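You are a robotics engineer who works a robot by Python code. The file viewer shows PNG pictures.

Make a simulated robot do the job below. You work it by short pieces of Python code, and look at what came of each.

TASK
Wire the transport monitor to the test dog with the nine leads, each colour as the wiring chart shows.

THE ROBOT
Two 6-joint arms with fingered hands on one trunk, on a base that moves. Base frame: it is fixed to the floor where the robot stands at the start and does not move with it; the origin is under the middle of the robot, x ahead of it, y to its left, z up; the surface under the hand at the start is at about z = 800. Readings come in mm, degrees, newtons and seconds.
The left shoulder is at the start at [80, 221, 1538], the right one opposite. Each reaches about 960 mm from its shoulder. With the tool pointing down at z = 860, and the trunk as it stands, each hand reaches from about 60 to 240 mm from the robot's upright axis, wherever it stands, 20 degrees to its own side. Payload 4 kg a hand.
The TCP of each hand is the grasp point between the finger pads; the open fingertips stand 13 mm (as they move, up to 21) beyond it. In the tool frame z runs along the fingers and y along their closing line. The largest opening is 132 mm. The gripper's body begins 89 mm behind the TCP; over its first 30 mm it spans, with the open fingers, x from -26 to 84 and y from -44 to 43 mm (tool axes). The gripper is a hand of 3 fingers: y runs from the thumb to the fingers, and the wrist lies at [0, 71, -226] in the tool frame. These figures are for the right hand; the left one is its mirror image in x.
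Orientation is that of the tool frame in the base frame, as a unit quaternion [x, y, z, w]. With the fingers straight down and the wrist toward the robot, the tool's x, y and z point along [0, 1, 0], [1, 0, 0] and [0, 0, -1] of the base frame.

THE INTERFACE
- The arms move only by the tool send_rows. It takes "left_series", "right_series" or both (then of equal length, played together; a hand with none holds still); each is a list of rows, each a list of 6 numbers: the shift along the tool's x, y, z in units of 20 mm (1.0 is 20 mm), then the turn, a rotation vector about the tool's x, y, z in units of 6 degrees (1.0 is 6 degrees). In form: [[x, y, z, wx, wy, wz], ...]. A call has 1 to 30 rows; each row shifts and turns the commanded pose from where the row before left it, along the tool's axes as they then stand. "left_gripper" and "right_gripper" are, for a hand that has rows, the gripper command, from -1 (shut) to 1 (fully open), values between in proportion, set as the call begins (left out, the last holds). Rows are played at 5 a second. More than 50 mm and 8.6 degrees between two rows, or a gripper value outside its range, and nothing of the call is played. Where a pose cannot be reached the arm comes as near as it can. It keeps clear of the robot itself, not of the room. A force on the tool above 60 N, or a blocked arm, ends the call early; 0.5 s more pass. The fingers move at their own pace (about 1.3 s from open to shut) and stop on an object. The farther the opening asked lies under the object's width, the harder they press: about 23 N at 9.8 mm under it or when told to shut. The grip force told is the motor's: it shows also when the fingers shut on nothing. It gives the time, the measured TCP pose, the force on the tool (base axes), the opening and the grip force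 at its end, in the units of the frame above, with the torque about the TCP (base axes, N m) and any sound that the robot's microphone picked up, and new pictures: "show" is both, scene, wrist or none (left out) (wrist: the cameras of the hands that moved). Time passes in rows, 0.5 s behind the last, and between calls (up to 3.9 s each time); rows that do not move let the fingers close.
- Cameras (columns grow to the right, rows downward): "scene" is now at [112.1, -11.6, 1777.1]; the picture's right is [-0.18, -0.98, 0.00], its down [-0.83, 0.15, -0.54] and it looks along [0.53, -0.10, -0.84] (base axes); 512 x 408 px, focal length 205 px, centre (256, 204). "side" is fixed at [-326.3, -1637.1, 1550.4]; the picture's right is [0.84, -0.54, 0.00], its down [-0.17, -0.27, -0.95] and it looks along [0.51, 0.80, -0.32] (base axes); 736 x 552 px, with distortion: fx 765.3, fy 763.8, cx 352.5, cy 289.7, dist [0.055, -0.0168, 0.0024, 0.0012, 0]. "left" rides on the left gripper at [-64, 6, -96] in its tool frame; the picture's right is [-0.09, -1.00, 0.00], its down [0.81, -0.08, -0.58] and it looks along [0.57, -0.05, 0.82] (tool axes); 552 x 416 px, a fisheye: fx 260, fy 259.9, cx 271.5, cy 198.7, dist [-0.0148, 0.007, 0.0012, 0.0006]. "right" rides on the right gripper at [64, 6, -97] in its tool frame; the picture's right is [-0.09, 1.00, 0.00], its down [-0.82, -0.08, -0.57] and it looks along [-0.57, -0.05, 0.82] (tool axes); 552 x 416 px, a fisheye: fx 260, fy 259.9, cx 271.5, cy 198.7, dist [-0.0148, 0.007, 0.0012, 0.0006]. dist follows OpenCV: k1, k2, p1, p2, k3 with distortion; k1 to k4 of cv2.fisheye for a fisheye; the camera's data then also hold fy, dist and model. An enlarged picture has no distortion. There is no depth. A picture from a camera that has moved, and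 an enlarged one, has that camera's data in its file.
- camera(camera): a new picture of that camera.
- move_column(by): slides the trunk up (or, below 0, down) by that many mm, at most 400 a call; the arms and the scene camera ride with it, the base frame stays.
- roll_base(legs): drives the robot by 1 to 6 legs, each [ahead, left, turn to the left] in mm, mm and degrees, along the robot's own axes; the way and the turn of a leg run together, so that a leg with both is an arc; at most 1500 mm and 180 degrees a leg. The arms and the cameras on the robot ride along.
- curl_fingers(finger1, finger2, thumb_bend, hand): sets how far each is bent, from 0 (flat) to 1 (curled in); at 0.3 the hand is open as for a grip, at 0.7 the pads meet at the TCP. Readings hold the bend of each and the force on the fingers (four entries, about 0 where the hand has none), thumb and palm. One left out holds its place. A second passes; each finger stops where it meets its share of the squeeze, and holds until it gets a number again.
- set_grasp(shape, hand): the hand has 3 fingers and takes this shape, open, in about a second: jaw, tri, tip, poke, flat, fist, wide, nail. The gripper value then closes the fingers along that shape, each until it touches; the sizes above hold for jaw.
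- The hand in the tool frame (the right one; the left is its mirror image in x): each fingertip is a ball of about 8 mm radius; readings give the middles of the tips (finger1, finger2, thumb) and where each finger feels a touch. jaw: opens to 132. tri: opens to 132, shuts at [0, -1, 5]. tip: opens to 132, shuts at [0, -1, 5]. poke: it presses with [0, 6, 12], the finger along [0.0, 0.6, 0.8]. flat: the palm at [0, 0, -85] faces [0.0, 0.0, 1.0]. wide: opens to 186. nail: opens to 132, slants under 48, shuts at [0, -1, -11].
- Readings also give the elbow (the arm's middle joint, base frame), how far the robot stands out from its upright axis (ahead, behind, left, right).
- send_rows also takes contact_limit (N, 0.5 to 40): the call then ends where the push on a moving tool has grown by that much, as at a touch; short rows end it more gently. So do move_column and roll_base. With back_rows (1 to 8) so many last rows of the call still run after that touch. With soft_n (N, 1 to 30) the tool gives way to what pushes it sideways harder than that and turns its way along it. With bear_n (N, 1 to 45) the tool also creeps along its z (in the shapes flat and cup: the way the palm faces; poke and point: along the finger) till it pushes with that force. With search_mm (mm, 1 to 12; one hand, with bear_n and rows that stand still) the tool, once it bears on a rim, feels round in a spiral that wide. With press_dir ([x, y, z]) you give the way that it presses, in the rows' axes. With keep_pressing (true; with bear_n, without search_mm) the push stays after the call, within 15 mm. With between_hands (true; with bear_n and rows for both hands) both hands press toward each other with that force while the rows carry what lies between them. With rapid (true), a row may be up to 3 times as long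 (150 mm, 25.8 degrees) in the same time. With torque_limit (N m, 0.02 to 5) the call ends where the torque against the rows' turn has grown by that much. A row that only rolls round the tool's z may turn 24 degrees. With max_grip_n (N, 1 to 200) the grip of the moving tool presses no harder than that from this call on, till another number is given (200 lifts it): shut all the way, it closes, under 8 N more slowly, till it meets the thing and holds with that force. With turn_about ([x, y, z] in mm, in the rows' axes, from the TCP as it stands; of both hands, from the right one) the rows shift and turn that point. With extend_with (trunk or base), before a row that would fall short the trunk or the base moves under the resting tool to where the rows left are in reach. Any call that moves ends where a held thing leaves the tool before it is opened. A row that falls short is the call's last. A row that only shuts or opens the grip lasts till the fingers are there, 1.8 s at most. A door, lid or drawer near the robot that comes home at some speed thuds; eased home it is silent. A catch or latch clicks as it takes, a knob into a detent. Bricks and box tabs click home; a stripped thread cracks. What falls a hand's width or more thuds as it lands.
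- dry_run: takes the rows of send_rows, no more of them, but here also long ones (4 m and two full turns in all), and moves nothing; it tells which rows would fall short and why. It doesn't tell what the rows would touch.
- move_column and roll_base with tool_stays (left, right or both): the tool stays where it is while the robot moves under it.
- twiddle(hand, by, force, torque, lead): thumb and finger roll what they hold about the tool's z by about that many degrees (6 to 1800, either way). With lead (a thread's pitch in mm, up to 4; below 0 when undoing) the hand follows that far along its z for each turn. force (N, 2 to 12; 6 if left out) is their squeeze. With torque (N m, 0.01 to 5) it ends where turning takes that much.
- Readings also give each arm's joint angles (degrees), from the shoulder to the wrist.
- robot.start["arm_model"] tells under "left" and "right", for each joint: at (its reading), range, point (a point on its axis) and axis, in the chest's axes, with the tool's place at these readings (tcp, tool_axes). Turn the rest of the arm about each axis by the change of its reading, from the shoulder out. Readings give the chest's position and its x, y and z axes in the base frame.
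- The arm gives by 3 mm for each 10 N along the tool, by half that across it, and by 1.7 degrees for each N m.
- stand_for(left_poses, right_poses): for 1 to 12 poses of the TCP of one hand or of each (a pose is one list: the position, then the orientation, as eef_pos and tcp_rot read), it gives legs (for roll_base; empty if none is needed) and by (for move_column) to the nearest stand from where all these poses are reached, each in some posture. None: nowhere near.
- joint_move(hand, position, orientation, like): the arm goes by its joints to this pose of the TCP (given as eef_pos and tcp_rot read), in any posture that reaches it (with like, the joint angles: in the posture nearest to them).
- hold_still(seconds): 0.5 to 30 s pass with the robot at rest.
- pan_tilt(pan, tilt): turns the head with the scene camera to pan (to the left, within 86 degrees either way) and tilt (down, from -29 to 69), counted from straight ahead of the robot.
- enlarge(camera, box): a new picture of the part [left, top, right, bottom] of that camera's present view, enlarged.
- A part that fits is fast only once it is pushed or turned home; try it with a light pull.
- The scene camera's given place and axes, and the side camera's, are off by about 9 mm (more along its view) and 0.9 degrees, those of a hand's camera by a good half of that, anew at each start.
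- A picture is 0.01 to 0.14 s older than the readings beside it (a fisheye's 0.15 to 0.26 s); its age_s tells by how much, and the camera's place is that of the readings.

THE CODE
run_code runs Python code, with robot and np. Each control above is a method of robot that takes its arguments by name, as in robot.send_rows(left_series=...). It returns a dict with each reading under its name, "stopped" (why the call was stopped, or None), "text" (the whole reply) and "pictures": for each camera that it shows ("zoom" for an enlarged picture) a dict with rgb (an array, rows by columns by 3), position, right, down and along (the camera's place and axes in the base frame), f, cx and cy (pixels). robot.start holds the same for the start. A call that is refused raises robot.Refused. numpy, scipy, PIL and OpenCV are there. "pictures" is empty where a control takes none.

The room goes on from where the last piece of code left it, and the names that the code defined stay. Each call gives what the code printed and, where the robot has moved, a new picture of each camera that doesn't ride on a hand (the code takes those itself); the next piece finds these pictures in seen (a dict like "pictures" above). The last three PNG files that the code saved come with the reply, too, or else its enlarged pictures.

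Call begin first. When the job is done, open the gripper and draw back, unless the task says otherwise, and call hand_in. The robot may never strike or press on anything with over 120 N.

Request:
begin()

```text
The code runs in /workdir/runs/start0.
clock: 0.0
left_eef_pos: [536.3, 705.3, 1196.8]
left_tcp_rot: [0.707, 0.707, -0.002, 0.0]
left_wrist_force: [0.5, -0.2, -0.4]
left_ft_torque: [0.0, 0.02, 0.05]
left_finger_gap: 131.9
left_grasp_force: 0.0
left_shape: jaw
left_bend: [0.3, 0.3, 0.3]
left_finger forces: [0.0, 0.0, 0.0, 0.0, 0.1, 0.0]
left_fingertips: [[-12.1, 73.9, 5.2], [11.4, 74.1, 4.9], [-0.5, -75.1, 3.7]]
left_joint angles: [42.8, 79.1, 0.0, 4.0, -28.0, -112.0, -46.6]
left_elbow: [355.3, 475.4, 1505.6]
right_eef_pos: [646.0, -288.9, 984.8]
right_tcp_rot: [0.707, 0.707, -0.001, -0.001]
right_wrist_force: [0.7, 1.0, 0.1]
right_ft_torque: [-0.01, 0.02, -0.01]
right_finger_gap: 131.9
right_grasp_force: 0.1
right_shape: jaw
right_bend: [0.3, 0.3, 0.3]
right_finger forces: [0.0, 0.1, 0.1, 0.0, 0.0, 0.0]
right_fingertips: [[11.7, 73.9, 5.1], [-12.0, 74.1, 4.3], [-0.3, -74.6, 4.0]]
right_joint angles: [6.3, 50.9, 0.0, 25.4, -4.4, -115.9, -6.8]
right_elbow: [393.5, -255.1, 1331.3]
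trunk travel left (down, up): [-791.0, 49.0]
robot x, y, heading: [1.4, 2.1, -0.2]
stands out: [777.0, 290.0, 760.0, 332.0]
chest position: [5.4, 1.7, 1539.2]
chest axes: [[1.0, 0.0, -0.0037], [0.0, 1.0, -0.0012], [0.0037, 0.0012, 1.0]]
head pan, tilt: [-10.4, 57.2]
at 0 s; pictures: scene, side
```

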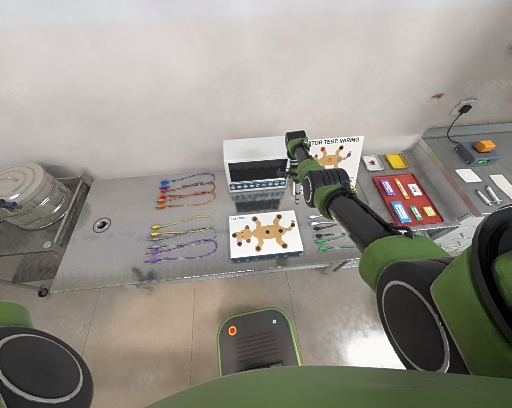

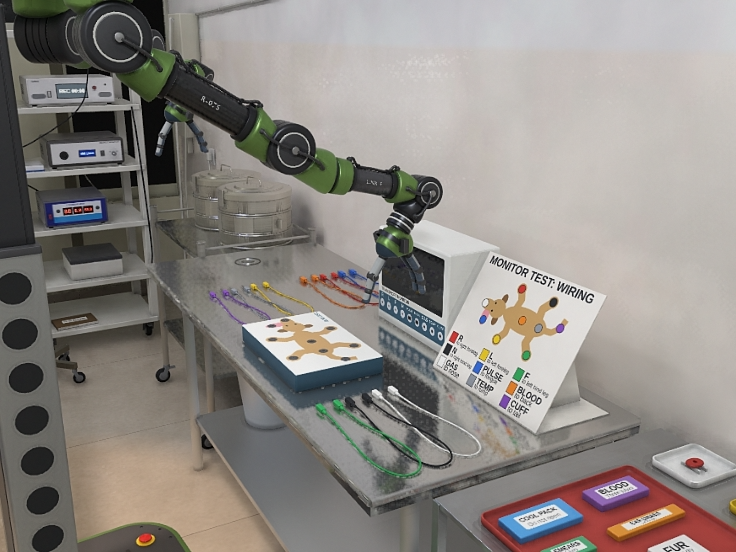

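```python
print(robot.start.keys())
print(robot.start["arm_model"])
r=robot.enlarge(camera="side", box=[420,240,620,440])
r=robot.enlarge(camera="scene", box=[215,130,315,270])
r=robot.enlarge(camera="side", box=[190,220,480,480])
```

```text
dict_keys(['stopped', 'text', 'clock', 'left_eef_pos', 'left_tcp_rot', 'left_wrist_force', 'left_ft_torque', 'left_finger_gap', 'left_grasp_force', 'left_shape', 'left_bend', 'left_finger forces', 'left_fingertips', 'left_joint angles', 'left_elbow', 'right_eef_pos', 'right_tcp_rot', 'right_wrist_force', 'right_ft_torque', 'right_finger_gap', 'right_grasp_force', 'right_shape', 'right_bend', 'right_finger forces', 'right_fingertips', 'right_joint angles', 'right_elbow', 'trunk travel left (down, up)', 'robot x, y, heading', 'stands out', 'chest position', 'chest axes', 'head pan, tilt', 'pictures', 'arm_model'])
{'left': {'at': [42.8, 79.07, 0.0, 3.95, -27.99, -111.96, -46.64], 'range': [[-107.0, 107.0], [-66.0, 124.0], [0.0, 0.0], [2.0, 147.0], [-164.0, 164.0], [-115.0, 115.0], [-172.0, 172.0]], 'point': [[73.9, 218.8, 104.3], [74.3, 218.9, 0.7], [155.4, 294.0, -20.2], [349.8, 474.0, -31.8], [426.3, 544.8, -82.4], [595.8, 701.6, -109.8], [551.1, 701.7, -163.7]], 'axis': [[-0.0037, -0.0012, 1.0], [0.6794, -0.7337, 0.0016], [0.0, 0.0, 0.0], [0.6794, -0.7337, 0.0016], [-0.7287, -0.6746, 0.1179], [0.5599, -0.686, -0.4647], [0.6382, -0.0006, 0.7698]], 'slides': [False, False, False, False, False, False, False], 'tcp': [526.5, 701.8, -335.8], 'tool_axes': [[-0.0002, 1.0, 0.0009], [1.0, 0.0002, 0.0059], [0.0059, 0.0009, -1.0]]}, 'right': {'at': [6.25, 50.94, 0.0, 25.36, -4.43, -115.94, -6.76], 'range': [[-107.0, 107.0], [-66.0, 124.0], [0.0, 0.0], [2.0, 147.0], [-164.0, 164.0], [-115.0, 115.0], [-172.0, 172.0]], 'point': [[73.9, -222.9,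 103.8], [74.3, -222.7, 0.1], [161.4, -232.2, -70.4], [388.2, -256.8, -205.6], [485.2, -267.3, -268.0], [710.0, -291.8, -322.3], [665.4, -291.8, -376.2]], 'axis': [[0.0037, 0.0012, -1.0], [-0.1089, -0.9941, -0.0016], [0.0, 0.0, 0.0], [-0.1089, -0.9941, -0.0016], [0.9666, -0.1055, -0.2335], [-0.0906, -0.9932, 0.0735], [-0.6383, 0.0013, -0.7698]], 'slides': [False, False, False, False, False, False, False], 'tcp': [640.7, -291.5, -548.4], 'tool_axes': [[0.0001, 1.0, 0.0016], [1.0, -0.0001, 0.0059], [0.0059, 0.0016, -1.0]]}}
at 0 s; pictures: 002_zoom.png, 003_zoom.png, 004_zoom.png
```

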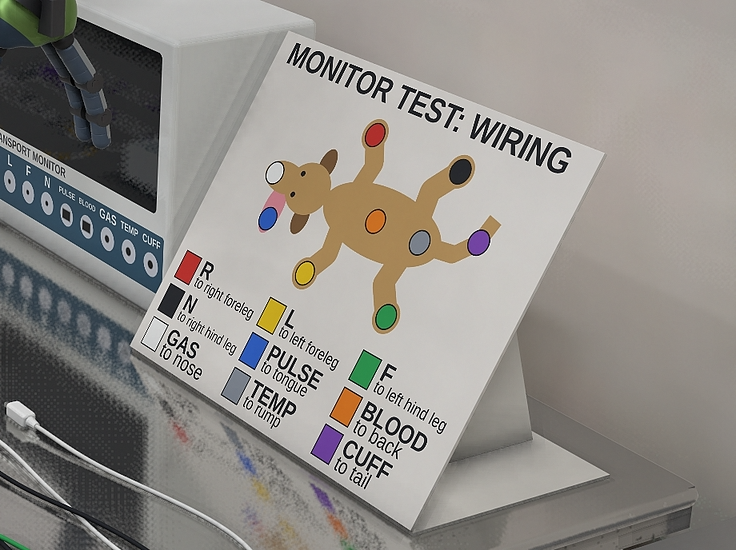

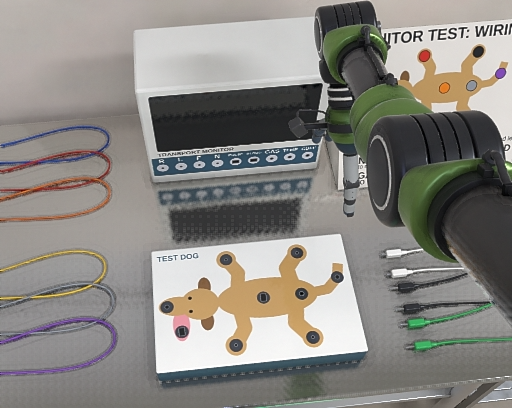

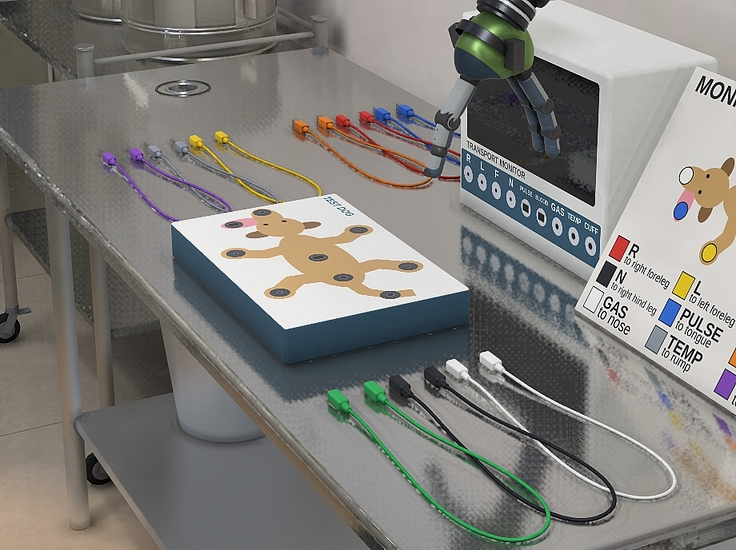

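```python
import time, os
from PIL import Image
r=robot.camera(camera="right")
p=r['pictures']['right']
print({k:v for k,v in p.items() if k!='rgb'})
print(r['text'])
Image.fromarray(p['rgb']).resize((1104,832),Image.LANCZOS).save('a.png')
r=robot.enlarge(camera="side", box=[300,370,420,440])
p=r['pictures']['zoom']
print({k:v for k,v in p.items() if k!='rgb'}, p['rgb'].shape)
Image.fromarray(p['rgb']).save('b.png')
r=robot.enlarge(camera="side", box=[200,255,370,325])
p=r['pictures']['zoom']
Image.fromarray(p['rgb']).save('c.png')
print(os.listdir('.'))
```

```text
{'position': array([ 653.9, -225.7, 1079.8]), 'right': array([ 0.9957, -0.0928, -0.0012]), 'down': array([-0.0752, -0.814 ,  0.576 ]), 'along': array([-0.0544, -0.5734, -0.8175]), 'f': 260.0, 'cx': 271.5, 'cy': 198.7, 'fy': 259.9, 'dist': array([-0.0148,  0.007 ,  0.0012,  0.0006]), 'model': 'fisheye', 'age_s': 0.173}
taken
{'position': array([ -326.3, -1637.1,  1550.4]), 'right': array([ 0.8429, -0.5381,  0.    ]), 'down': array([-0.1741, -0.2727, -0.9462]), 'along': array([ 0.5092,  0.7975, -0.3236]), 'f': 4700.4, 'cx': 322.1, 'cy': -432.2, 'age_s': 0.115} (550, 736, 3)
['now.json', '.link', '.new', 'a.png', '.mark', 'c.png', '.shown', 'printed.txt', 'pics', 'b.png']
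at 0 s; pictures: a.png, b.png, c.png
```

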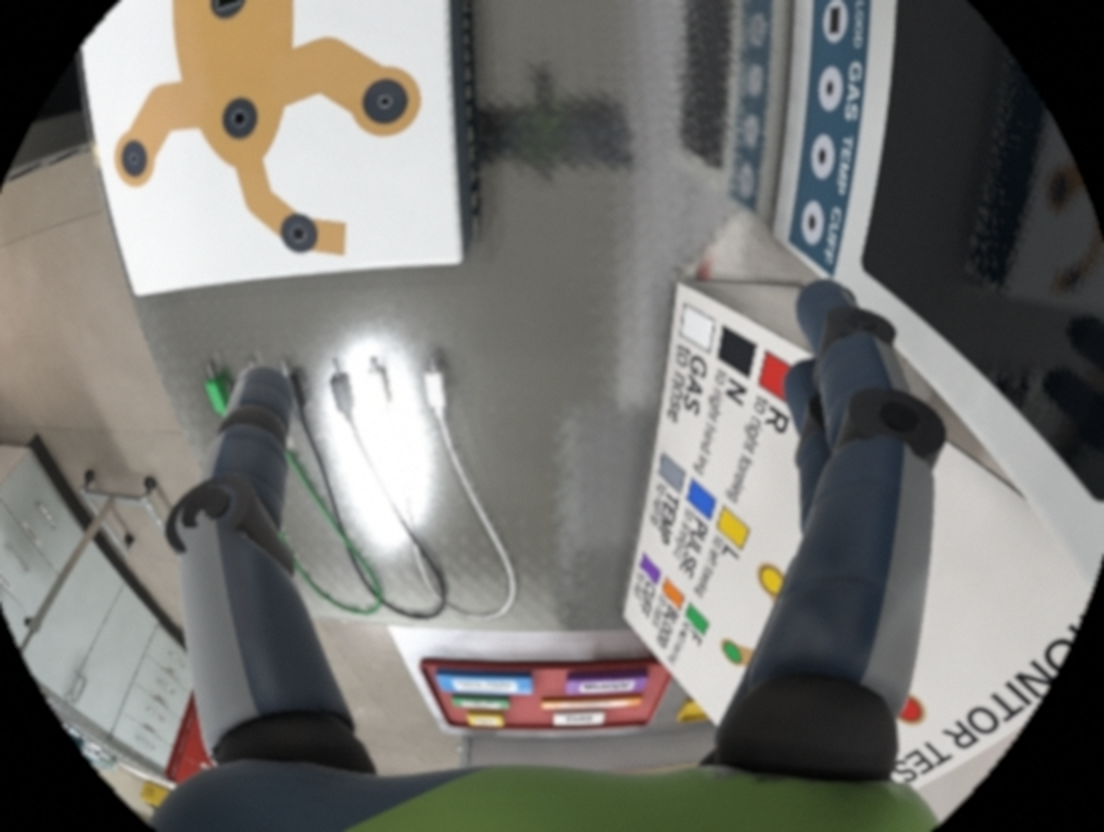

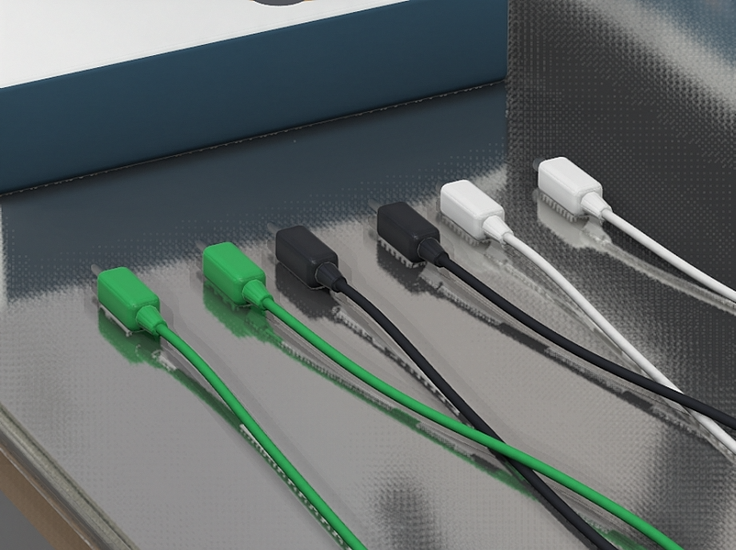

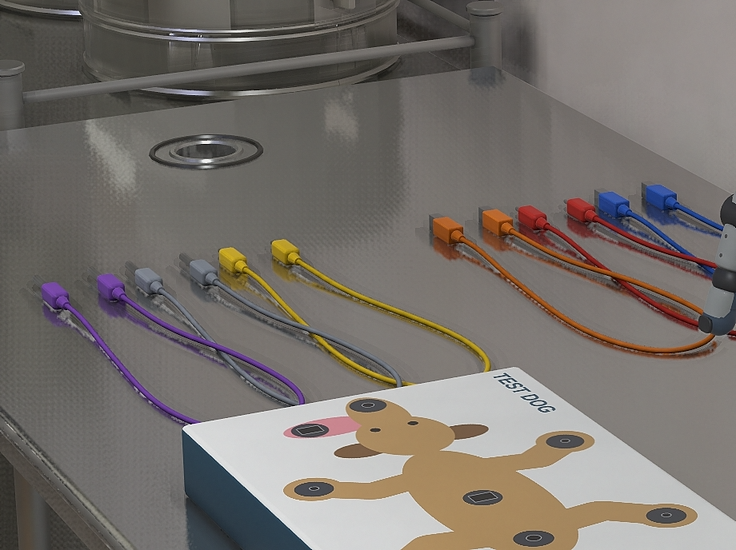

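```python
lib = r'''
import numpy as np, cv2, json, time, pickle
from PIL import Image, ImageDraw
from scipy.spatial.transform import Rotation as Rot, Slerp
from scipy.optimize import least_squares
np.set_printoptions(precision=2, suppress=True, linewidth=160)
S={'last':None}
def upd(r):
    if 'left_eef_pos' in r: S['last']=r
    return r
def pose(h, r=None):
    r=r or S['last']
    return np.array(r[h+'_eef_pos'],float), Rot.from_quat(r[h+'_tcp_rot']).as_matrix()
def rv(v,deg=True):
    v=np.array(v,float)
    return Rot.from_rotvec(np.radians(v) if deg else v).as_matrix()
def Rx(a): return rv([a,0,0])
def Ry(a): return rv([0,a,0])
def Rz(a): return rv([0,0,a])
def ang(Ra,Rb): return np.degrees(Rot.from_matrix(Ra.T@Rb).magnitude())
def unit(v):
    v=np.array(v,float); return v/np.linalg.norm(v)
def Ryz(y,z):
    z=unit(z); y=np.array(y,float); y=unit(y-z*(y@z)); return np.c_[np.cross(y,z),y,z]
def quat(R): return Rot.from_matrix(R).as_quat().tolist()
def rows_between(p0,R0,p1,R1,mm=25,deg=6,n=None):
    d=np.linalg.norm(p1-p0); a=ang(R0,R1)
    n=n or max(1,int(np.ceil(max(d/mm,a/deg)-1e-9)))
    w=Rot.from_matrix(R0.T@R1).as_rotvec()/n
    rows=[];R=R0.copy()
    for i in range(n):
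        s=R.T@((p1-p0)/n)
        rows.append(list(s/20)+list(np.degrees(w)/6))
        R=R@Rot.from_rotvec(w).as_matrix()
    return [[float(x) for x in r] for r in rows]
Z6=[0.,0,0,0,0,0]
def brief(h,r=None):
    r=r or S['last']
    p,R=pose(h,r)
    print(h,'p',p,'y',R[:,1],'z',R[:,2],'F',r[h+'_wrist_force'],'gap',r[h+'_finger_gap'],'gf',r[h+'_grasp_force'],'stop',r['stopped'],'q',r[h+'_joint angles'])
'''
open('lib0.py','w').write(lib); exec(lib)
upd(robot.start)
r=upd(robot.set_grasp(shape='tip',hand='left')); print(r['text'])
ims=[]
for g in [0,-0.5,-0.8,-1]:
    r=upd(robot.send_rows(left_series=[Z6]*3,left_gripper=g,show='wrist'))
    print(g,r['left_fingertips'],r['left_finger_gap'],r['left_bend'],r['left_grasp_force'])
    ims.append(r['pictures']['left']['rgb'])
Image.fromarray(np.vstack([np.hstack(ims[:2]),np.hstack(ims[2:])])).save('a.png')
r=upd(robot.set_grasp(shape='nail',hand='left'))
ims=[]
for g in [0,-0.5,-0.8,-1]:
    r=upd(robot.send_rows(left_series=[Z6]*3,left_gripper=g,show='wrist'))
    print(g,r['left_fingertips'],r['left_finger_gap'],r['left_bend'],r['left_grasp_force'])
    ims.append(r['pictures']['left']['rgb'])
Image.fromarray(np.vstack([np.hstack(ims[:2]),np.hstack(ims[2:])])).save('b.png')
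r=upd(robot.set_grasp(shape='jaw',hand='left'))
ims=[]
for g in [0,-0.5,-0.8,-1]:
    r=upd(robot.send_rows(left_series=[Z6]*3,left_gripper=g,show='wrist'))
    print(g,r['left_fingertips'],r['left_finger_gap'],r['left_bend'],r['left_grasp_force'])
    ims.append(r['pictures']['left']['rgb'])
Image.fromarray(np.vstack([np.hstack(ims[:2]),np.hstack(ims[2:])])).save('c.png')
print(r['text'])
```

```text
clock: 0.9
left_eef_pos: [535.8, 704.9, 1197.0]
left_tcp_rot: [0.707, 0.707, -0.003, 0.0]
left_wrist_force: [-0.1, -0.1, -0.1]
left_ft_torque: [0.03, 0.0, -0.02]
left_finger_gap: 131.9
left_grasp_force: 0.0
left_shape: tip
left_bend: [0.3, 0.3, 0.3]
left_finger forces: [0.0, 0.0, 0.1, 0.0, 0.0, 0.0]
left_fingertips: [[-12.1, 73.9, 5.2], [11.4, 74.1, 4.9], [-0.5, -75.1, 3.7]]
left_joint angles: [42.8, 79.2, 0.0, 3.6, -28.0, -111.9, -46.6]
left_elbow: [355.8, 475.9, 1504.9]
right_eef_pos: [646.0, -288.6, 985.2]
right_tcp_rot: [0.707, 0.707, -0.002, -0.001]
right_wrist_force: [0.9, -0.3, -0.1]
right_ft_torque: [0.01, 0.03, 0.03]
right_finger_gap: 131.9
right_grasp_force: 0.1
right_shape: jaw
right_bend: [0.3, 0.3, 0.3]
right_finger forces: [0.0, 0.0, 0.1, 0.1, 0.1, 0.0]
right_fingertips: [[11.7, 73.9, 5.1], [-12.0, 74.1, 4.3], [-0.3, -74.6, 4.0]]
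right_joint angles: [6.2, 51.1, 0.0, 25.2, -4.4, -115.9, -6.7]
right_elbow: [394.9, -254.8, 1330.6]
trunk travel left (down, up): [-791.0, 49.0]
robot x, y, heading: [1.4, 2.1, -0.2]
stands out: [777.0, 290.0, 760.0, 332.0]
chest position: [5.4, 1.7, 1539.2]
chest axes: [[1.0, 0.0, -0.0037], [0.0, 1.0, -0.0012], [0.0037, 0.0012, 1.0]]
head pan, tilt: [-10.4, 57.2]
0 [[-11.5, 40.6, 5.4], [12.6, 40.1, 4.7], [0.0, -41.8, 3.7]] 65.3 [0.5, 0.5, 0.5] 0.1
-0.5 [[-12.0, 23.9, 6.4], [12.3, 24.3, 6.3], [0.1, -25.5, 4.1]] 32.1 [0.6, 0.6, 0.6] 0.2
-0.8 [[-12.0, 15.0, 6.0], [12.3, 14.6, 6.1], [-0.2, -16.0, 4.2]] 13.1 [0.66, 0.66, 0.66] 0.1
-1 [[-12.4, 0.9, 2.7], [12.2, 1.3, 3.2], [0.4, -2.7, 0.9]] 0.1 [0.73, 0.73, 0.74] 24.0
0 [[-12.0, 40.8, 2.4], [12.2, 41.0, 2.2], [0.0, -41.1, 0.1]] 66.4 [0.51, 0.51, 0.48] 0.1
-0.5 [[-12.4, 24.5, -10.0], [11.7, 24.1, -10.1], [-0.4, -25.3, -11.7]] 32.5 [0.65, 0.65, 0.48] 0.0
-0.8 [[-11.6, 14.0, -11.0], [11.5, 14.4, -11.2], [-0.2, -15.8, -12.0]] 14.4 [0.72, 0.72, 0.52] 0.1
-1 [[-12.7, 2.8, -11.5], [11.8, 2.4, -11.5], [0.0, -1.7, -14.2]] 0.0 [0.77, 0.77, 0.63] 22.9
0 [[-12.1, 41.0, 5.1], [12.1, 40.5, 4.5], [0.1, -41.9, 4.2]] 65.4 [0.5, 0.5, 0.5] 0.0
-0.5 [[-12.2, 23.6, 4.8], [11.5, 23.8, 5.2], [-0.2, -24.8, 4.1]] 32.1 [0.6, 0.6, 0.6] 0.0
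-0.8 [[-12.2, 14.1, 6.5], [11.5, 14.8, 4.9], [-0.4, -15.5, 4.2]] 12.4 [0.66, 0.66, 0.66] 0.0
-1 [[-11.8, 0.7, 3.2], [12.2, 1.1, 3.6], [0.4, -2.2, 1.6]] 0.0 [0.73, 0.73, 0.73] 23.1
clock: 24.1
left_eef_pos: [536.6, 705.4, 1197.2]
left_tcp_rot: [0.707, 0.707, -0.003, 0.0]
left_wrist_force: [0.2, -0.3, -0.8]
left_mean force: [-0.19, 0.08, -0.11]
left_ft_torque: [0.01, 0.01, -0.03]
left_finger_gap: 0.0
left_grasp_force: 23.1
left_shape: jaw
left_bend: [0.73, 0.73, 0.73]
left_finger forces: [0.0, 0.0, 0.1, 0.1, 0.0, 0.0]
left_fingertips: [[-11.8, 0.7, 3.2], [12.2, 1.1, 3.6], [0.4, -2.2, 1.6]]
left_joint angles: [42.8, 78.3, 0.0, 5.6, -28.2, -112.9, -47.1]
left_elbow: [356.7, 475.6, 1500.5]
right_eef_pos: [646.0, -288.6, 985.2]
right_tcp_rot: [0.707, 0.707, -0.002, -0.001]
right_wrist_force: [0.4, -0.4, 0.3]
right_mean force: [0.1, 0.08, -0.12]
right_ft_torque: [-0.02, 0.02, -0.02]
right_finger_gap: 131.9
right_grasp_force: 0.0
right_shape: jaw
right_bend: [0.3, 0.3, 0.3]
right_finger forces: [0.1, 0.1, 0.1, 0.0, 0.0, 0.1]
right_fingertips: [[11.7, 73.9, 5.1], [-12.0, 74.1, 4.3], [-0.3, -74.6, 4.0]]
right_joint angles: [6.2, 51.1, 0.0, 25.1, -4.4, -115.9, -6.7]
right_elbow: [394.9, -254.8, 1330.6]
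left joints allow a turn about the tool's z of: [0.0, 0.0]
trunk travel left (down, up): [-791.0, 49.0]
robot x, y, heading: [1.4, 2.1, -0.2]
stands out: [777.0, 290.0, 761.0, 332.0]
chest position: [5.4, 1.7, 1539.2]
chest axes: [[1.0, 0.0, -0.0037], [0.0, 1.0, -0.0012], [0.0037, 0.0012, 1.0]]
head pan, tilt: [-10.4, 57.2]
at 24 s; pictures: scene, side, a.png, b.png, c.png
```

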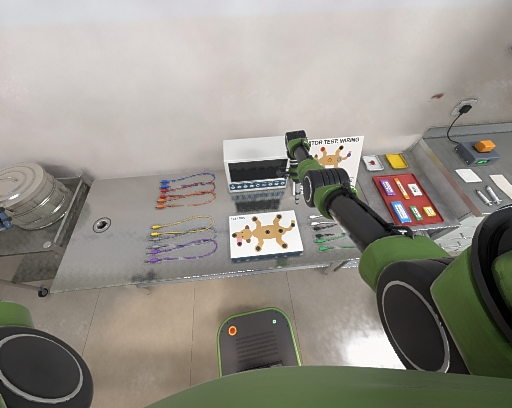

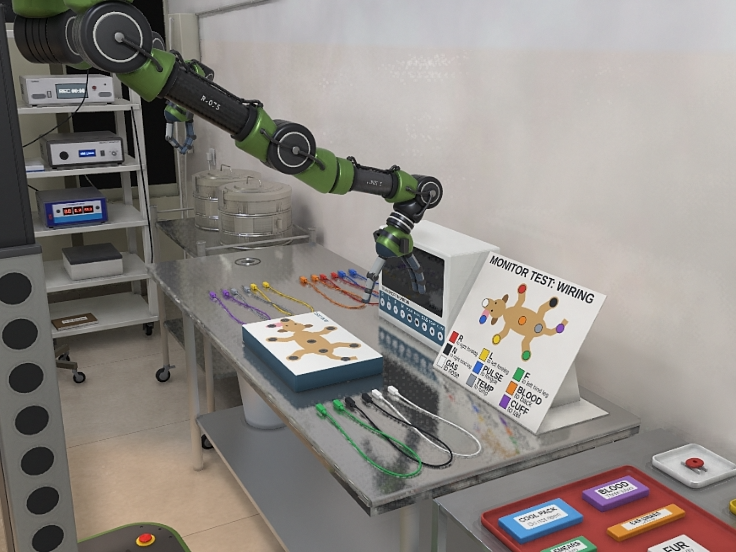

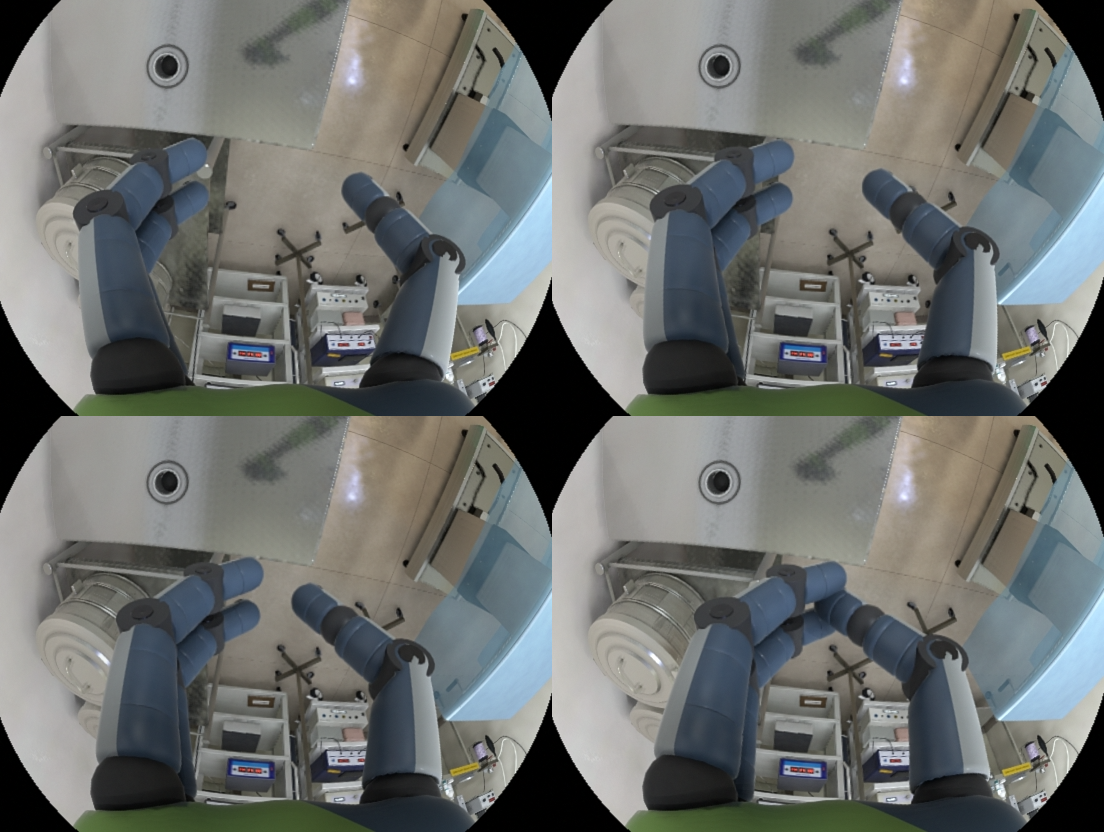

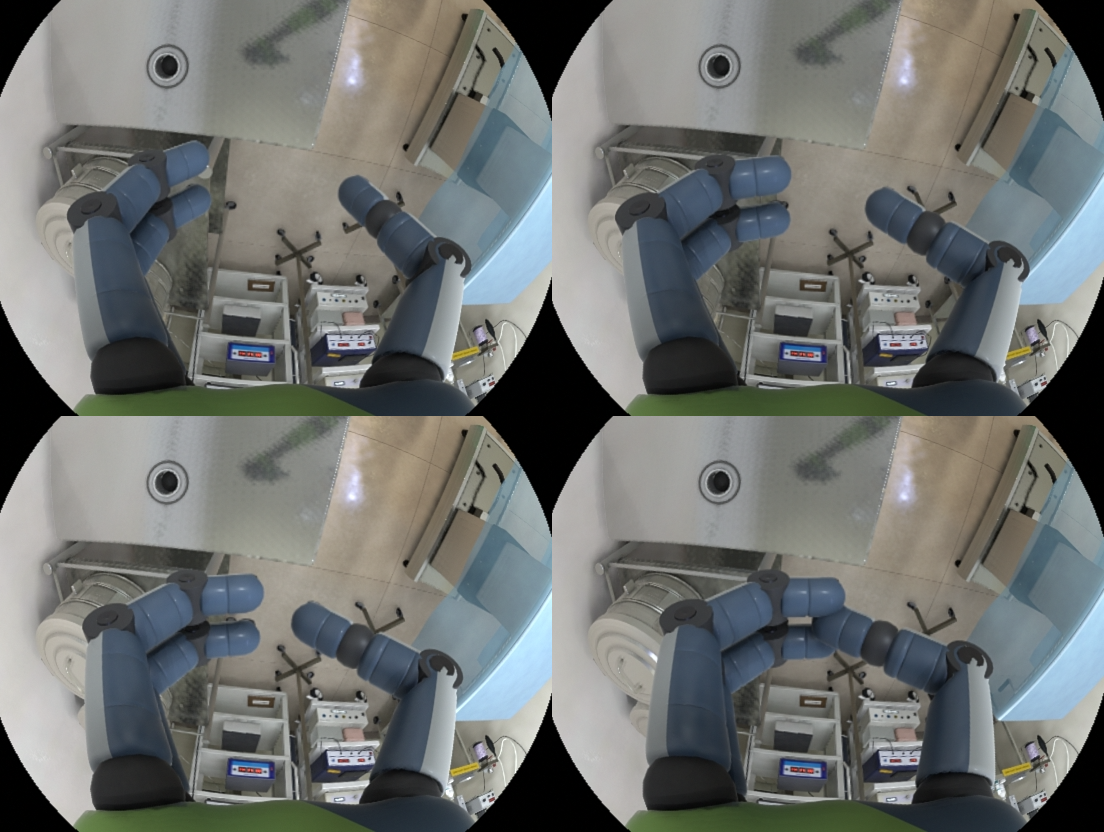

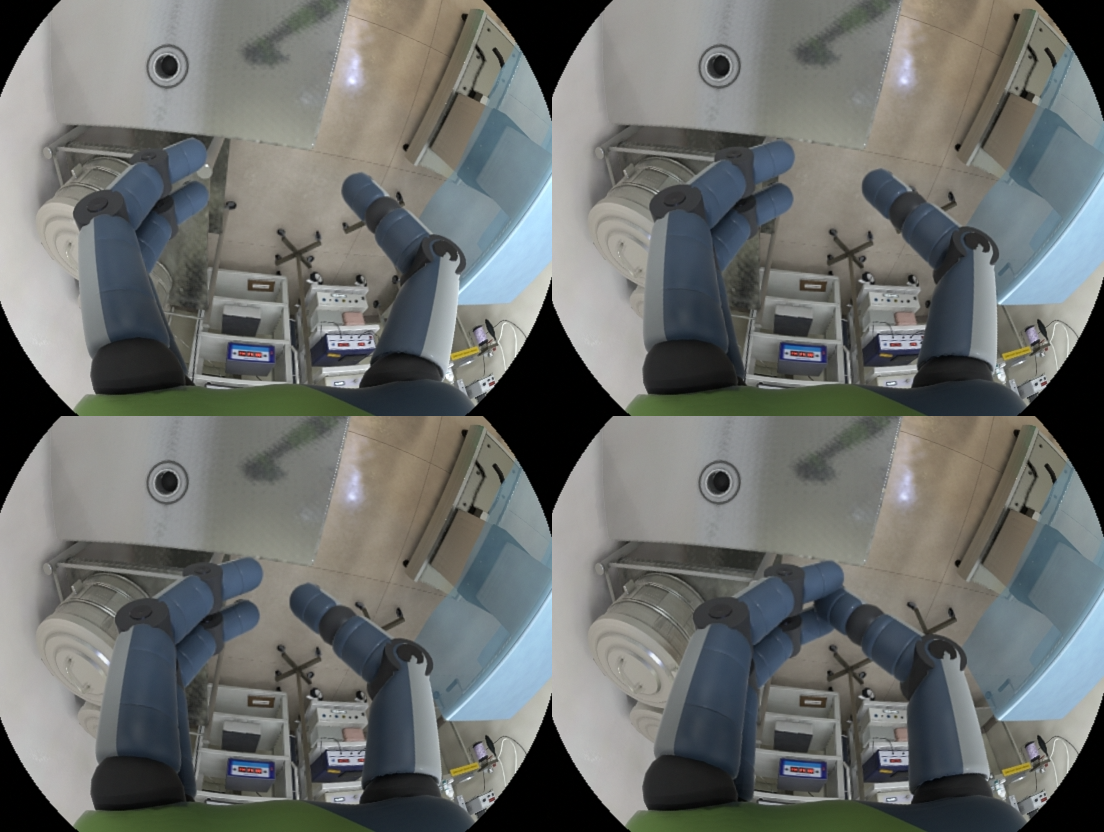

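```python
lib = r'''
AM=robot.start['arm_model']
ACT=[0,1,3,4,5,6]
def chest(r=None):
    r=r or S['last']
    return np.array(r['chest position'],float), np.array(r['chest axes'],float).T
def fk_c(h,q,pts=False):
    m=AM[h]; R=np.eye(3); t=np.zeros(3); P=[]
    for i in range(7):
        pt=np.array(m['point'][i]); P.append(R@pt+t)
        if i==2: continue
        a=np.array(m['axis'][i]); a=a/np.linalg.norm(a)
        Ri=Rot.from_rotvec(a*np.radians(q[i]-m['at'][i])).as_matrix()
        t=t+R@(pt-Ri@pt); R=R@Ri
    T=np.array(m['tool_axes']).T
    u,_,vt=np.linalg.svd(T); T=u@vt
    if pts: return R@np.array(m['tcp'])+t, R@T, np.array(P)
    return R@np.array(m['tcp'])+t, R@T
def fk(h,q,ch=None,pts=False):
    c,C=ch or chest()
    o=fk_c(h,q,pts)
    if pts: return C@o[0]+c, C@o[1], o[2]@C.T+c
    return C@o[0]+c, C@o[1]
def ik(h,p,R,q0,ch=None,margin=0):
    rng=np.array(AM[h]['range'])[ACT]; lo=rng[:,0]+margin; hi=rng[:,1]-margin
    ch=ch or chest()
    def f(x):
        q=np.zeros(7); q[ACT]=x
        pp,RR=fk(h,q,ch)
        return np.r_[pp-p, 200*Rot.from_matrix(RR@R.T).as_rotvec()]
    x0=np.clip(np.array(q0,float)[ACT],lo+1e-3,hi-1e-3)
    s=least_squares(f,x0,bounds=(lo,hi),max_nfev=60)
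    q=np.zeros(7); q[ACT]=s.x
    return q, np.linalg.norm(s.fun)
def ik_all(h,p,R,ch=None):
    out=[]
    for q4,q5,q6 in [(0,-60,0),(0,60,0),(90,60,-90),(-90,60,90),(90,-60,-90),(-90,-60,90),(90,60,90),(-90,60,-90),(90,-60,90),(-90,-60,-90),(0,-60,150),(0,-60,-150)]:
        q,e=ik(h,p,R,[0,60,0,50,q4,q5,q6],ch)
        if e<1 and not any(np.abs(q-o).max()<2 for o in out): out.append(q)
    return out
def project(pic,P):
    P=np.atleast_2d(P)-pic['position']
    X=P@pic['right'];Y=P@pic['down'];Zc=P@pic['along']
    if pic.get('model')=='fisheye':
        r=np.hypot(X,Y); th=np.arctan2(r,Zc); k=pic['dist']
        td=th*(1+k[0]*th**2+k[1]*th**4+k[2]*th**6+k[3]*th**8)
        s=td/np.maximum(r,1e-9)
        return np.c_[pic['f']*X*s+pic['cx'],pic['fy']*Y*s+pic['cy']]
    x=X/Zc;y=Y/Zc
    if 'dist' in pic:
        k1,k2,p1,p2,k3=pic['dist']; r2=x*x+y*y; d=1+k1*r2+k2*r2*r2+k3*r2**3
        x,y=x*d+2*p1*x*y+p2*(r2+2*x*x), y*d+p1*(r2+2*y*y)+2*p2*x*y
    return np.c_[pic['f']*x+pic['cx'],pic.get('fy',pic['f'])*y+pic['cy']]
def ray(pic,uv):
    u,v=uv
    x=(u-pic['cx'])/pic['f']; y=(v-pic['cy'])/pic.get('fy',pic['f'])
    if pic.get('model')=='fisheye':
        td=np.hypot(x,y); th=td;k=pic['dist']
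        for _ in range(12): th=td/(1+k[0]*th**2+k[1]*th**4+k[2]*th**6+k[3]*th**8)
        s=np.sin(th)/max(td,1e-9); d=np.array([x*s,y*s,np.cos(th)])
    else:
        if 'dist' in pic:
            x,y=cv2.undistortPoints(np.array([[[x,y]]],float),np.eye(3),np.array(pic['dist']))[0,0]
        d=np.array([x,y,1.])
    return unit(d[0]*np.array(pic['right'])+d[1]*np.array(pic['down'])+d[2]*np.array(pic['along']))
def onplane(pic,uv,z=None,p0=None,n=None):
    d=ray(pic,uv); o=np.array(pic['position'])
    if z is not None: p0=np.array([0,0,z]); n=np.array([0,0,1.])
    return o+d*((p0-o)@n)/(d@n)
def triang(obs):
    A=np.zeros((3,3));b=np.zeros(3)
    for pic,uv in obs:
        d=ray(pic,uv);M=np.eye(3)-np.outer(d,d);A+=M;b+=M@pic['position']
    return np.linalg.solve(A,b)
def save(name,rgb,scale=1):
    im=Image.fromarray(rgb) if isinstance(rgb,np.ndarray) else rgb
    if scale!=1: im=im.resize((int(im.width*scale),int(im.height*scale)),Image.LANCZOS)
    im.save(name)
def zoom(cam,box):
    return robot.enlarge(camera=cam,box=[float(b) for b in box])['pictures']['zoom']
'''
open('lib1.py','w').write(lib); exec(lib)
for h in ['left','right']:
    print(fk(h,S['last'][h+'_joint angles'],pts=True), pose(h))
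sc=seen['scene']; sd=seen['side']
for nm,a,b in [('dog FL',(231,259),(243,326)),('dog FR',(303,251),(296,375)),('dog BR',(294,211),(383,357)),('mon BL',(230,196),(379,317)),('green',(317,250),(321,409)),('purple',(152,261),(213,296))]:
    print(nm,triang([(sc,a),(sd,b)]))
```

```text
(array([ 530.62,  703.21, 1200.89]), array([[-0.,  1., -0.],
       [ 1.,  0., -0.],
       [-0., -0., -1.]]), array([[  79.69,  220.63, 1642.96],
       [  79.7 ,  220.6 , 1539.36],
       [ 160.51,  295.47, 1516.59],
       [ 354.72,  475.33, 1500.5 ],
       [ 431.6 ,  546.59, 1451.13],
       [ 601.3 ,  703.64, 1426.46],
       [ 556.27,  703.55, 1372.84]])) (array([ 536.6,  705.4, 1197.2]), array([[-0.,  1., -0.],
       [ 1., -0., -0.],
       [-0., -0., -1.]]))
(array([ 644.28, -289.95,  989.16]), array([[ 0.,  1.,  0.],
       [ 1., -0.,  0.],
       [ 0.,  0., -1.]]), array([[  79.68, -221.08, 1642.99],
       [  79.7 , -221.  , 1539.29],
       [ 166.74, -230.53, 1468.73],
       [ 393.44, -255.14, 1333.35],
       [ 490.11, -265.61, 1270.44],
       [ 714.64, -289.97, 1214.94],
       [ 669.78, -290.04, 1161.25]])) (array([ 646. , -288.6,  985.2]), array([[-0.,  1., -0.],
       [ 1., -0., -0.],
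       [-0., -0., -1.]]))
dog FL [423.36  48.69 830.21]
dog FR [ 395.54 -290.65  835.94]
dog BR [ 614.33 -309.07  835.46]
mon BL [816.96  12.99 784.31]
green [ 405.3  -376.48  787.43]
purple [498.53 430.62 784.07]
at 24 s; pictures: none, as the robot has not moved
```

```python
lib = r'''
def send(h,rows,g=None,**kw):
    a={h+'_series':rows}
    if g is not None: a[h+'_gripper']=float(g)
    a.update(kw)
    return upd(robot.send_rows(**a))
def check_path(h,p1,R1,n=8,q0=None,p0=None,R0=None):
    if p0 is None: p0,R0=pose(h)
    q=np.array(q0 if q0 is not None else S['last'][h+'_joint angles'],float)
    w=Rot.from_matrix(R0.T@R1).as_rotvec(); emax=0; jump=0
    n=max(n,int(np.degrees(np.linalg.norm(w))/8))
    for i in range(1,n+1):
        qn,e=ik(h,p0+(p1-p0)*i/n,R0@Rot.from_rotvec(w*i/n).as_matrix(),q)
        emax=max(emax,e); jump=max(jump,np.abs(qn-q).max()); q=qn
    return q,emax,jump
def goto(h,p,R=None,mm=25,deg=6,g=None,tail=0,chk=True,**kw):
    p0,R0=pose(h); p=np.array(p,float)
    if R is None: R=R0
    if chk and (np.linalg.norm(p-p0)>25 or ang(R0,R)>5):
        q,e,j=check_path(h,p,R)
        if e>6 or j>45: raise Exception(f'path check: err {e:.1f} jump {j:.1f} q {q}')
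    rows=rows_between(p0,R0,p,R,mm,deg)+[Z6]*tail
    for i in range(0,len(rows),30):
        r=send(h,rows[i:i+30],g,**kw)
        if r['stopped']: print('STOP',r['stopped']); break
    return r
def snap(h):
    return robot.camera(camera=h)['pictures'][h]
'''
open('lib2.py','w').write(lib); exec(lib)
Rd=Ryz([1,0,0],[0,0,-1])
r=goto('right',[560,-290,1000],Rd); brief('right')
r=goto('right',[520,-250,980],Rd); brief('right')
p=snap('right'); save('a.png',p['rgb'],2)
print(r['text'])
```

```text
Traceback (most recent call last):
  File "code5", line 33, in <module>
    r=goto('right',[560,-290,1000],Rd); brief('right')
Exception: path check: err 52.2 jump 12.0 q [   7.11   60.03    0.      2.     -4.84 -113.18   -6.96]
at 24 s; pictures: none, as the robot has not moved
```

```python
c0,C0=chest()
t=time.time()
for dz in [0,-200]:
  for P in [[520,-130,900]]:
    print('dz',dz,P)
    for yaw in range(0,360,45):
        R=Rz(yaw)@Rd
        sols=ik_all('right',np.array(P,float),R,(c0+[0,0,dz],C0))
        print(yaw,'y',R[:,1],[np.round(s[ACT]).astype(int).tolist() for s in sols])
print(time.time()-t)
```

```text
dz 0 [520, -130, 900]
0 y [1. 0. 0.] []
45 y [0.71 0.71 0.  ] []
90 y [0. 1. 0.] [[-20, 14, 72, -38, -100, -72], [-20, 14, 72, 142, 100, 108]]
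135 y [-0.71  0.71  0.  ] [[-20, 6, 83, -37, -73, -109], [-20, 6, 83, 143, 73, 71]]
180 y [-1.  0.  0.] [[-14, 0, 90, -11, -51, -162]]
225 y [-0.71 -0.71  0.  ] [[-6, 2, 88, 28, -60, 133], [-6, 2, 88, -152, 60, -47]]
270 y [-0. -1.  0.] [[-3, 10, 78, 40, -87, 91], [-3, 10, 78, -140, 87, -89]]
315 y [ 0.71 -0.71  0.  ] [[-5, 19, 66, 31, -110, 54], [-5, 19, 66, -149, 110, -126]]
dz -200 [520, -130, 900]
0 y [1. 0. 0.] []
45 y [0.71 0.71 0.  ] []
90 y [0. 1. 0.] []
135 y [-0.71  0.71  0.  ] [[-20, 10, 112, -36, -100, -129], [-20, 10, 112, 144, 100, 51]]
180 y [-1.  0.  0.] [[-14, 6, 118, -9, -84, -168]]
225 y [-0.71 -0.71  0.  ] [[-6, 7, 116, 24, -90, 148], [-6, 7, 116, -156, 90, -32]]
270 y [-0. -1.  0.] [[-3, 14, 107, 44, -111, 113], [-3, 14, 107, -136, 111, -67]]
315 y [ 0.71 -0.71  0.  ] []
8.898228645324707
at 24 s; pictures: none, as the robot has not moved
```

```python
lib = r'''
def _rod(a,t):
    c=np.cos(t);s=np.sin(t);x,y,z=a;C=1-c
    return np.array([[c+x*x*C,x*y*C-z*s,x*z*C+y*s],[y*x*C+z*s,c+y*y*C,y*z*C-x*s],[z*x*C-y*s,z*y*C+x*s,c+z*z*C]])
def _log(R):
    v=np.array([R[2,1]-R[1,2],R[0,2]-R[2,0],R[1,0]-R[0,1]])/2; s=np.linalg.norm(v); c=(np.trace(R)-1)/2
    if s<1e-6: return v if c>0 else Rot.from_matrix(R).as_rotvec()
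    return v/s*np.arctan2(s,c)
_M={}
for h_ in AM:
    m=AM[h_]; T=np.array(m['tool_axes']).T; u,_,vt=np.linalg.svd(T)
    _M[h_]=dict(pt=np.array(m['point'])[ACT],ax=np.array([unit(m['axis'][i]) for i in ACT]),at=np.array(m['at'])[ACT],tcp=np.array(m['tcp']),T=u@vt,rng=np.array(m['range'])[ACT])
def _fkj(h,x):
    m=_M[h];R=np.eye(3);t=np.zeros(3);P=np.zeros((6,3));A=np.zeros((6,3))
    for i in range(6):
        pt=m['pt'][i];P[i]=R@pt+t;A[i]=R@m['ax'][i]
        Ri=_rod(m['ax'][i],np.radians(x[i]-m['at'][i]));t=t+R@(pt-Ri@pt);R=R@Ri
    p=R@m['tcp']+t
    return p,R@m['T'],np.vstack([np.cross(A,p-P).T,200*A.T]),P
def ik(h,p,R,q0,ch=None,margin=0):
    c,C=ch or chest(); m=_M[h]
    pc=C.T@(np.array(p,float)-c);Rc=C.T@R
    lo=m['rng'][:,0]+margin;hi=m['rng'][:,1]-margin
    x=np.clip(np.array(q0,float)[ACT],lo,hi)
    for it in range(50):
        pp,RR,J,_=_fkj(h,x); e=np.r_[pc-pp,200*_log(Rc@RR.T)]
        en=np.linalg.norm(e)
        if en<0.2: break
        d=np.degrees(J.T@np.linalg.solve(J@J.T+(25+0.5*en)*np.eye(6),e))
        blk=((x<=lo+1e-6)&(d<0))|((x>=hi-1e-6)&(d>0))
        if blk.any():
            J=J*(~blk); d=np.degrees(J.T@np.linalg.solve(J@J.T+(25+0.5*en)*np.eye(6),e))
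        mx=np.abs(d).max()
        if mx<1e-3: break
        if mx>25: d*=25/mx
        x=np.clip(x+d,lo,hi)
    q=np.zeros(7);q[ACT]=x
    return q,en
'''
open('lib3.py','w').write(lib); exec(lib)
t=time.time(); print(ik_all('right',np.array([520,-130,900.]),Rz(90)@Rd), time.time()-t)
R90=Rz(90)@Rd
print(check_path('right',np.array([646,-289,985.]),Rz(45)@Rd))
r=goto('right',[646,-289,985],Rz(45)@Rd); brief('right')
r=goto('right',[560,-200,970],R90); brief('right')
p=snap('right'); save('a.png',p['rgb'],2)
print(r['text'])
```

```text
[array([-20.17,  14.43,   0.  ,  71.85, -37.77, -99.88, -71.95]), array([-20.16,  14.47,   0.  ,  71.81, 142.23,  99.86, 108.04])] 0.08364129066467285
(array([   1.67,   42.52,    0.  ,   40.71,  -29.92, -110.35,  -50.39]), np.float64(0.08178500631063468), np.float64(6.036419180491411))
right p [ 644.8 -289.7  986.6] y [0.71 0.7  0.  ] z [ 0.  0. -1.] F [0.5, -0.1, -0.5] gap 131.9 gf 0.1 stop None q [1.9, 40.5, 0.0, 45.3, -30.3, -112.4, -51.7]
right p [ 559.2 -199.9  969.9] y [-0.  1.  0.] z [ 0.  0. -1.] F [1.1, 1.2, -0.7] gap 131.9 gf 0.0 stop None q [-10.7, 16.0, 0.0, 81.8, -40.3, -102.7, -86.8]
clock: 29.3
left_eef_pos: [536.4, 705.2, 1197.2]
left_tcp_rot: [0.707, 0.707, -0.003, 0.0]
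left_wrist_force: [-0.2, 0.5, 0.6]
left_ft_torque: [0.0, 0.03, 0.01]
left_finger_gap: 0.0
left_grasp_force: 23.6
left_shape: jaw
left_bend: [0.73, 0.73, 0.73]
left_finger forces: [0.1, 0.1, 0.0, 0.1, 0.0, 0.0]
left_fingertips: [[-11.8, 0.7, 3.2], [12.2, 1.1, 3.6], [0.2, -1.3, 1.0]]
left_joint angles: [42.7, 78.1, 0.0, 6.0, -28.2, -113.1, -47.2]
left_elbow: [355.2, 476.8, 1498.8]
right_eef_pos: [559.2, -199.9, 969.9]
right_tcp_rot: [-0.001, 1.0, 0.0, 0.0]
right_wrist_force: [1.1, 1.2, -0.7]
right_ft_torque: [0.04, -0.01, 0.02]
right_finger_gap: 131.9
right_grasp_force: 0.0
right_shape: jaw
right_bend: [0.3, 0.3, 0.3]
right_finger forces: [0.0, 0.1, 0.0, 0.0, 0.1, 0.0]
right_fingertips: [[11.7, 73.9, 5.1], [-12.0, 74.1, 4.3], [-0.3, -74.6, 4.0]]
right_joint angles: [-10.7, 16.0, 0.0, 81.8, -40.3, -102.7, -86.8]
right_elbow: [217.2, -195.2, 1187.3]
right joints allow a turn about the tool's z of: [20.0, -80.0]
trunk travel left (down, up): [-791.0, 49.0]
robot x, y, heading: [1.4, 2.1, -0.2]
stands out: [674.0, 290.0, 761.0, 302.0]
chest position: [4.5, 2.9, 1537.7]
chest axes: [[1.0, 0.0, -0.003], [0.0, 1.0, -0.0016], [0.003, 0.0016, 1.0]]
head pan, tilt: [-10.4, 57.2]
at 29 s; pictures: scene, side, a.png
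```

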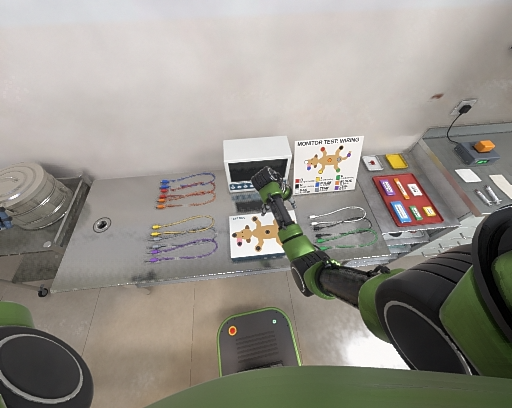

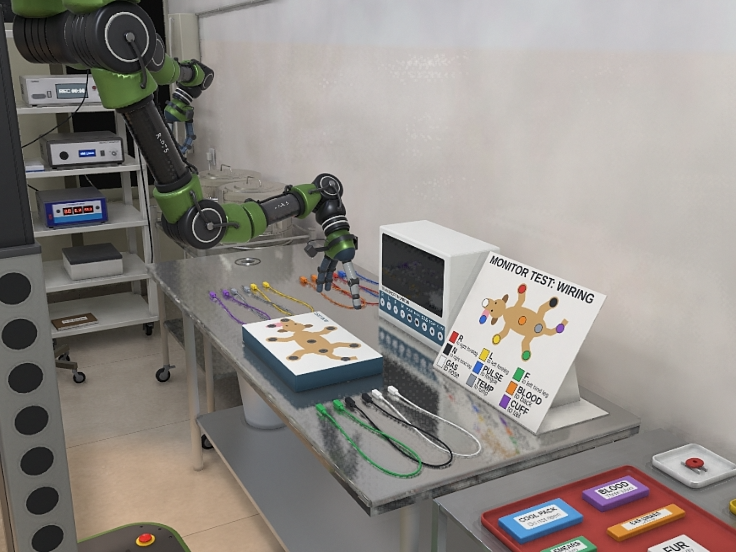

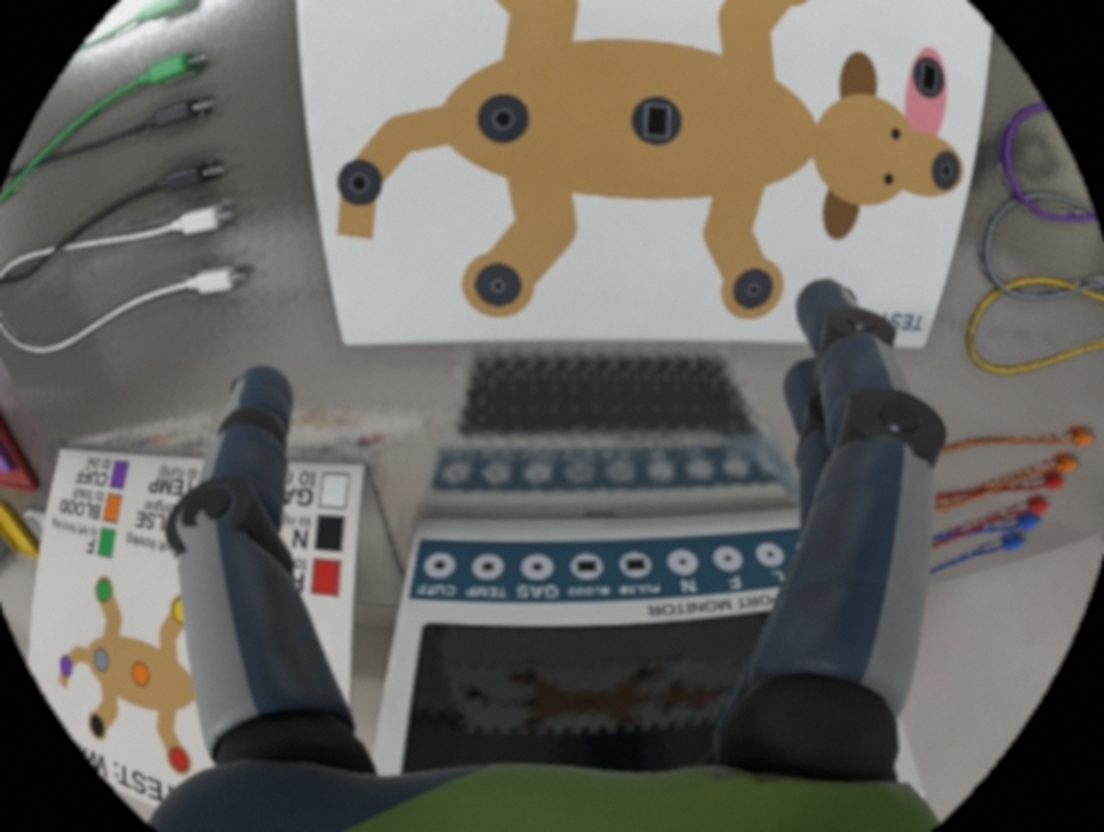

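```python
z1=zoom('right',[200,245,340,320]); save('a.png',z1['rgb'],2)
print({k:v for k,v in z1.items() if k!='rgb'}, z1['rgb'].shape)
z2=zoom('right',[50,10,160,160]); save('b.png',z2['rgb'],2)
z3=zoom('right',[225,20,365,120]); save('c.png',z3['rgb'],2)
```

```text
{'position': array([ 495.9, -195.5, 1065.1]), 'right': array([0.09, 1.  , 0.  ]), 'down': array([ 0.81, -0.08,  0.58]), 'along': array([ 0.57, -0.05, -0.82]), 'f': 919.6, 'cx': 282.3, 'cy': -46.7, 'age_s': 0.175} (552, 552, 3)
at 29 s; pictures: a.png, b.png, c.png
```

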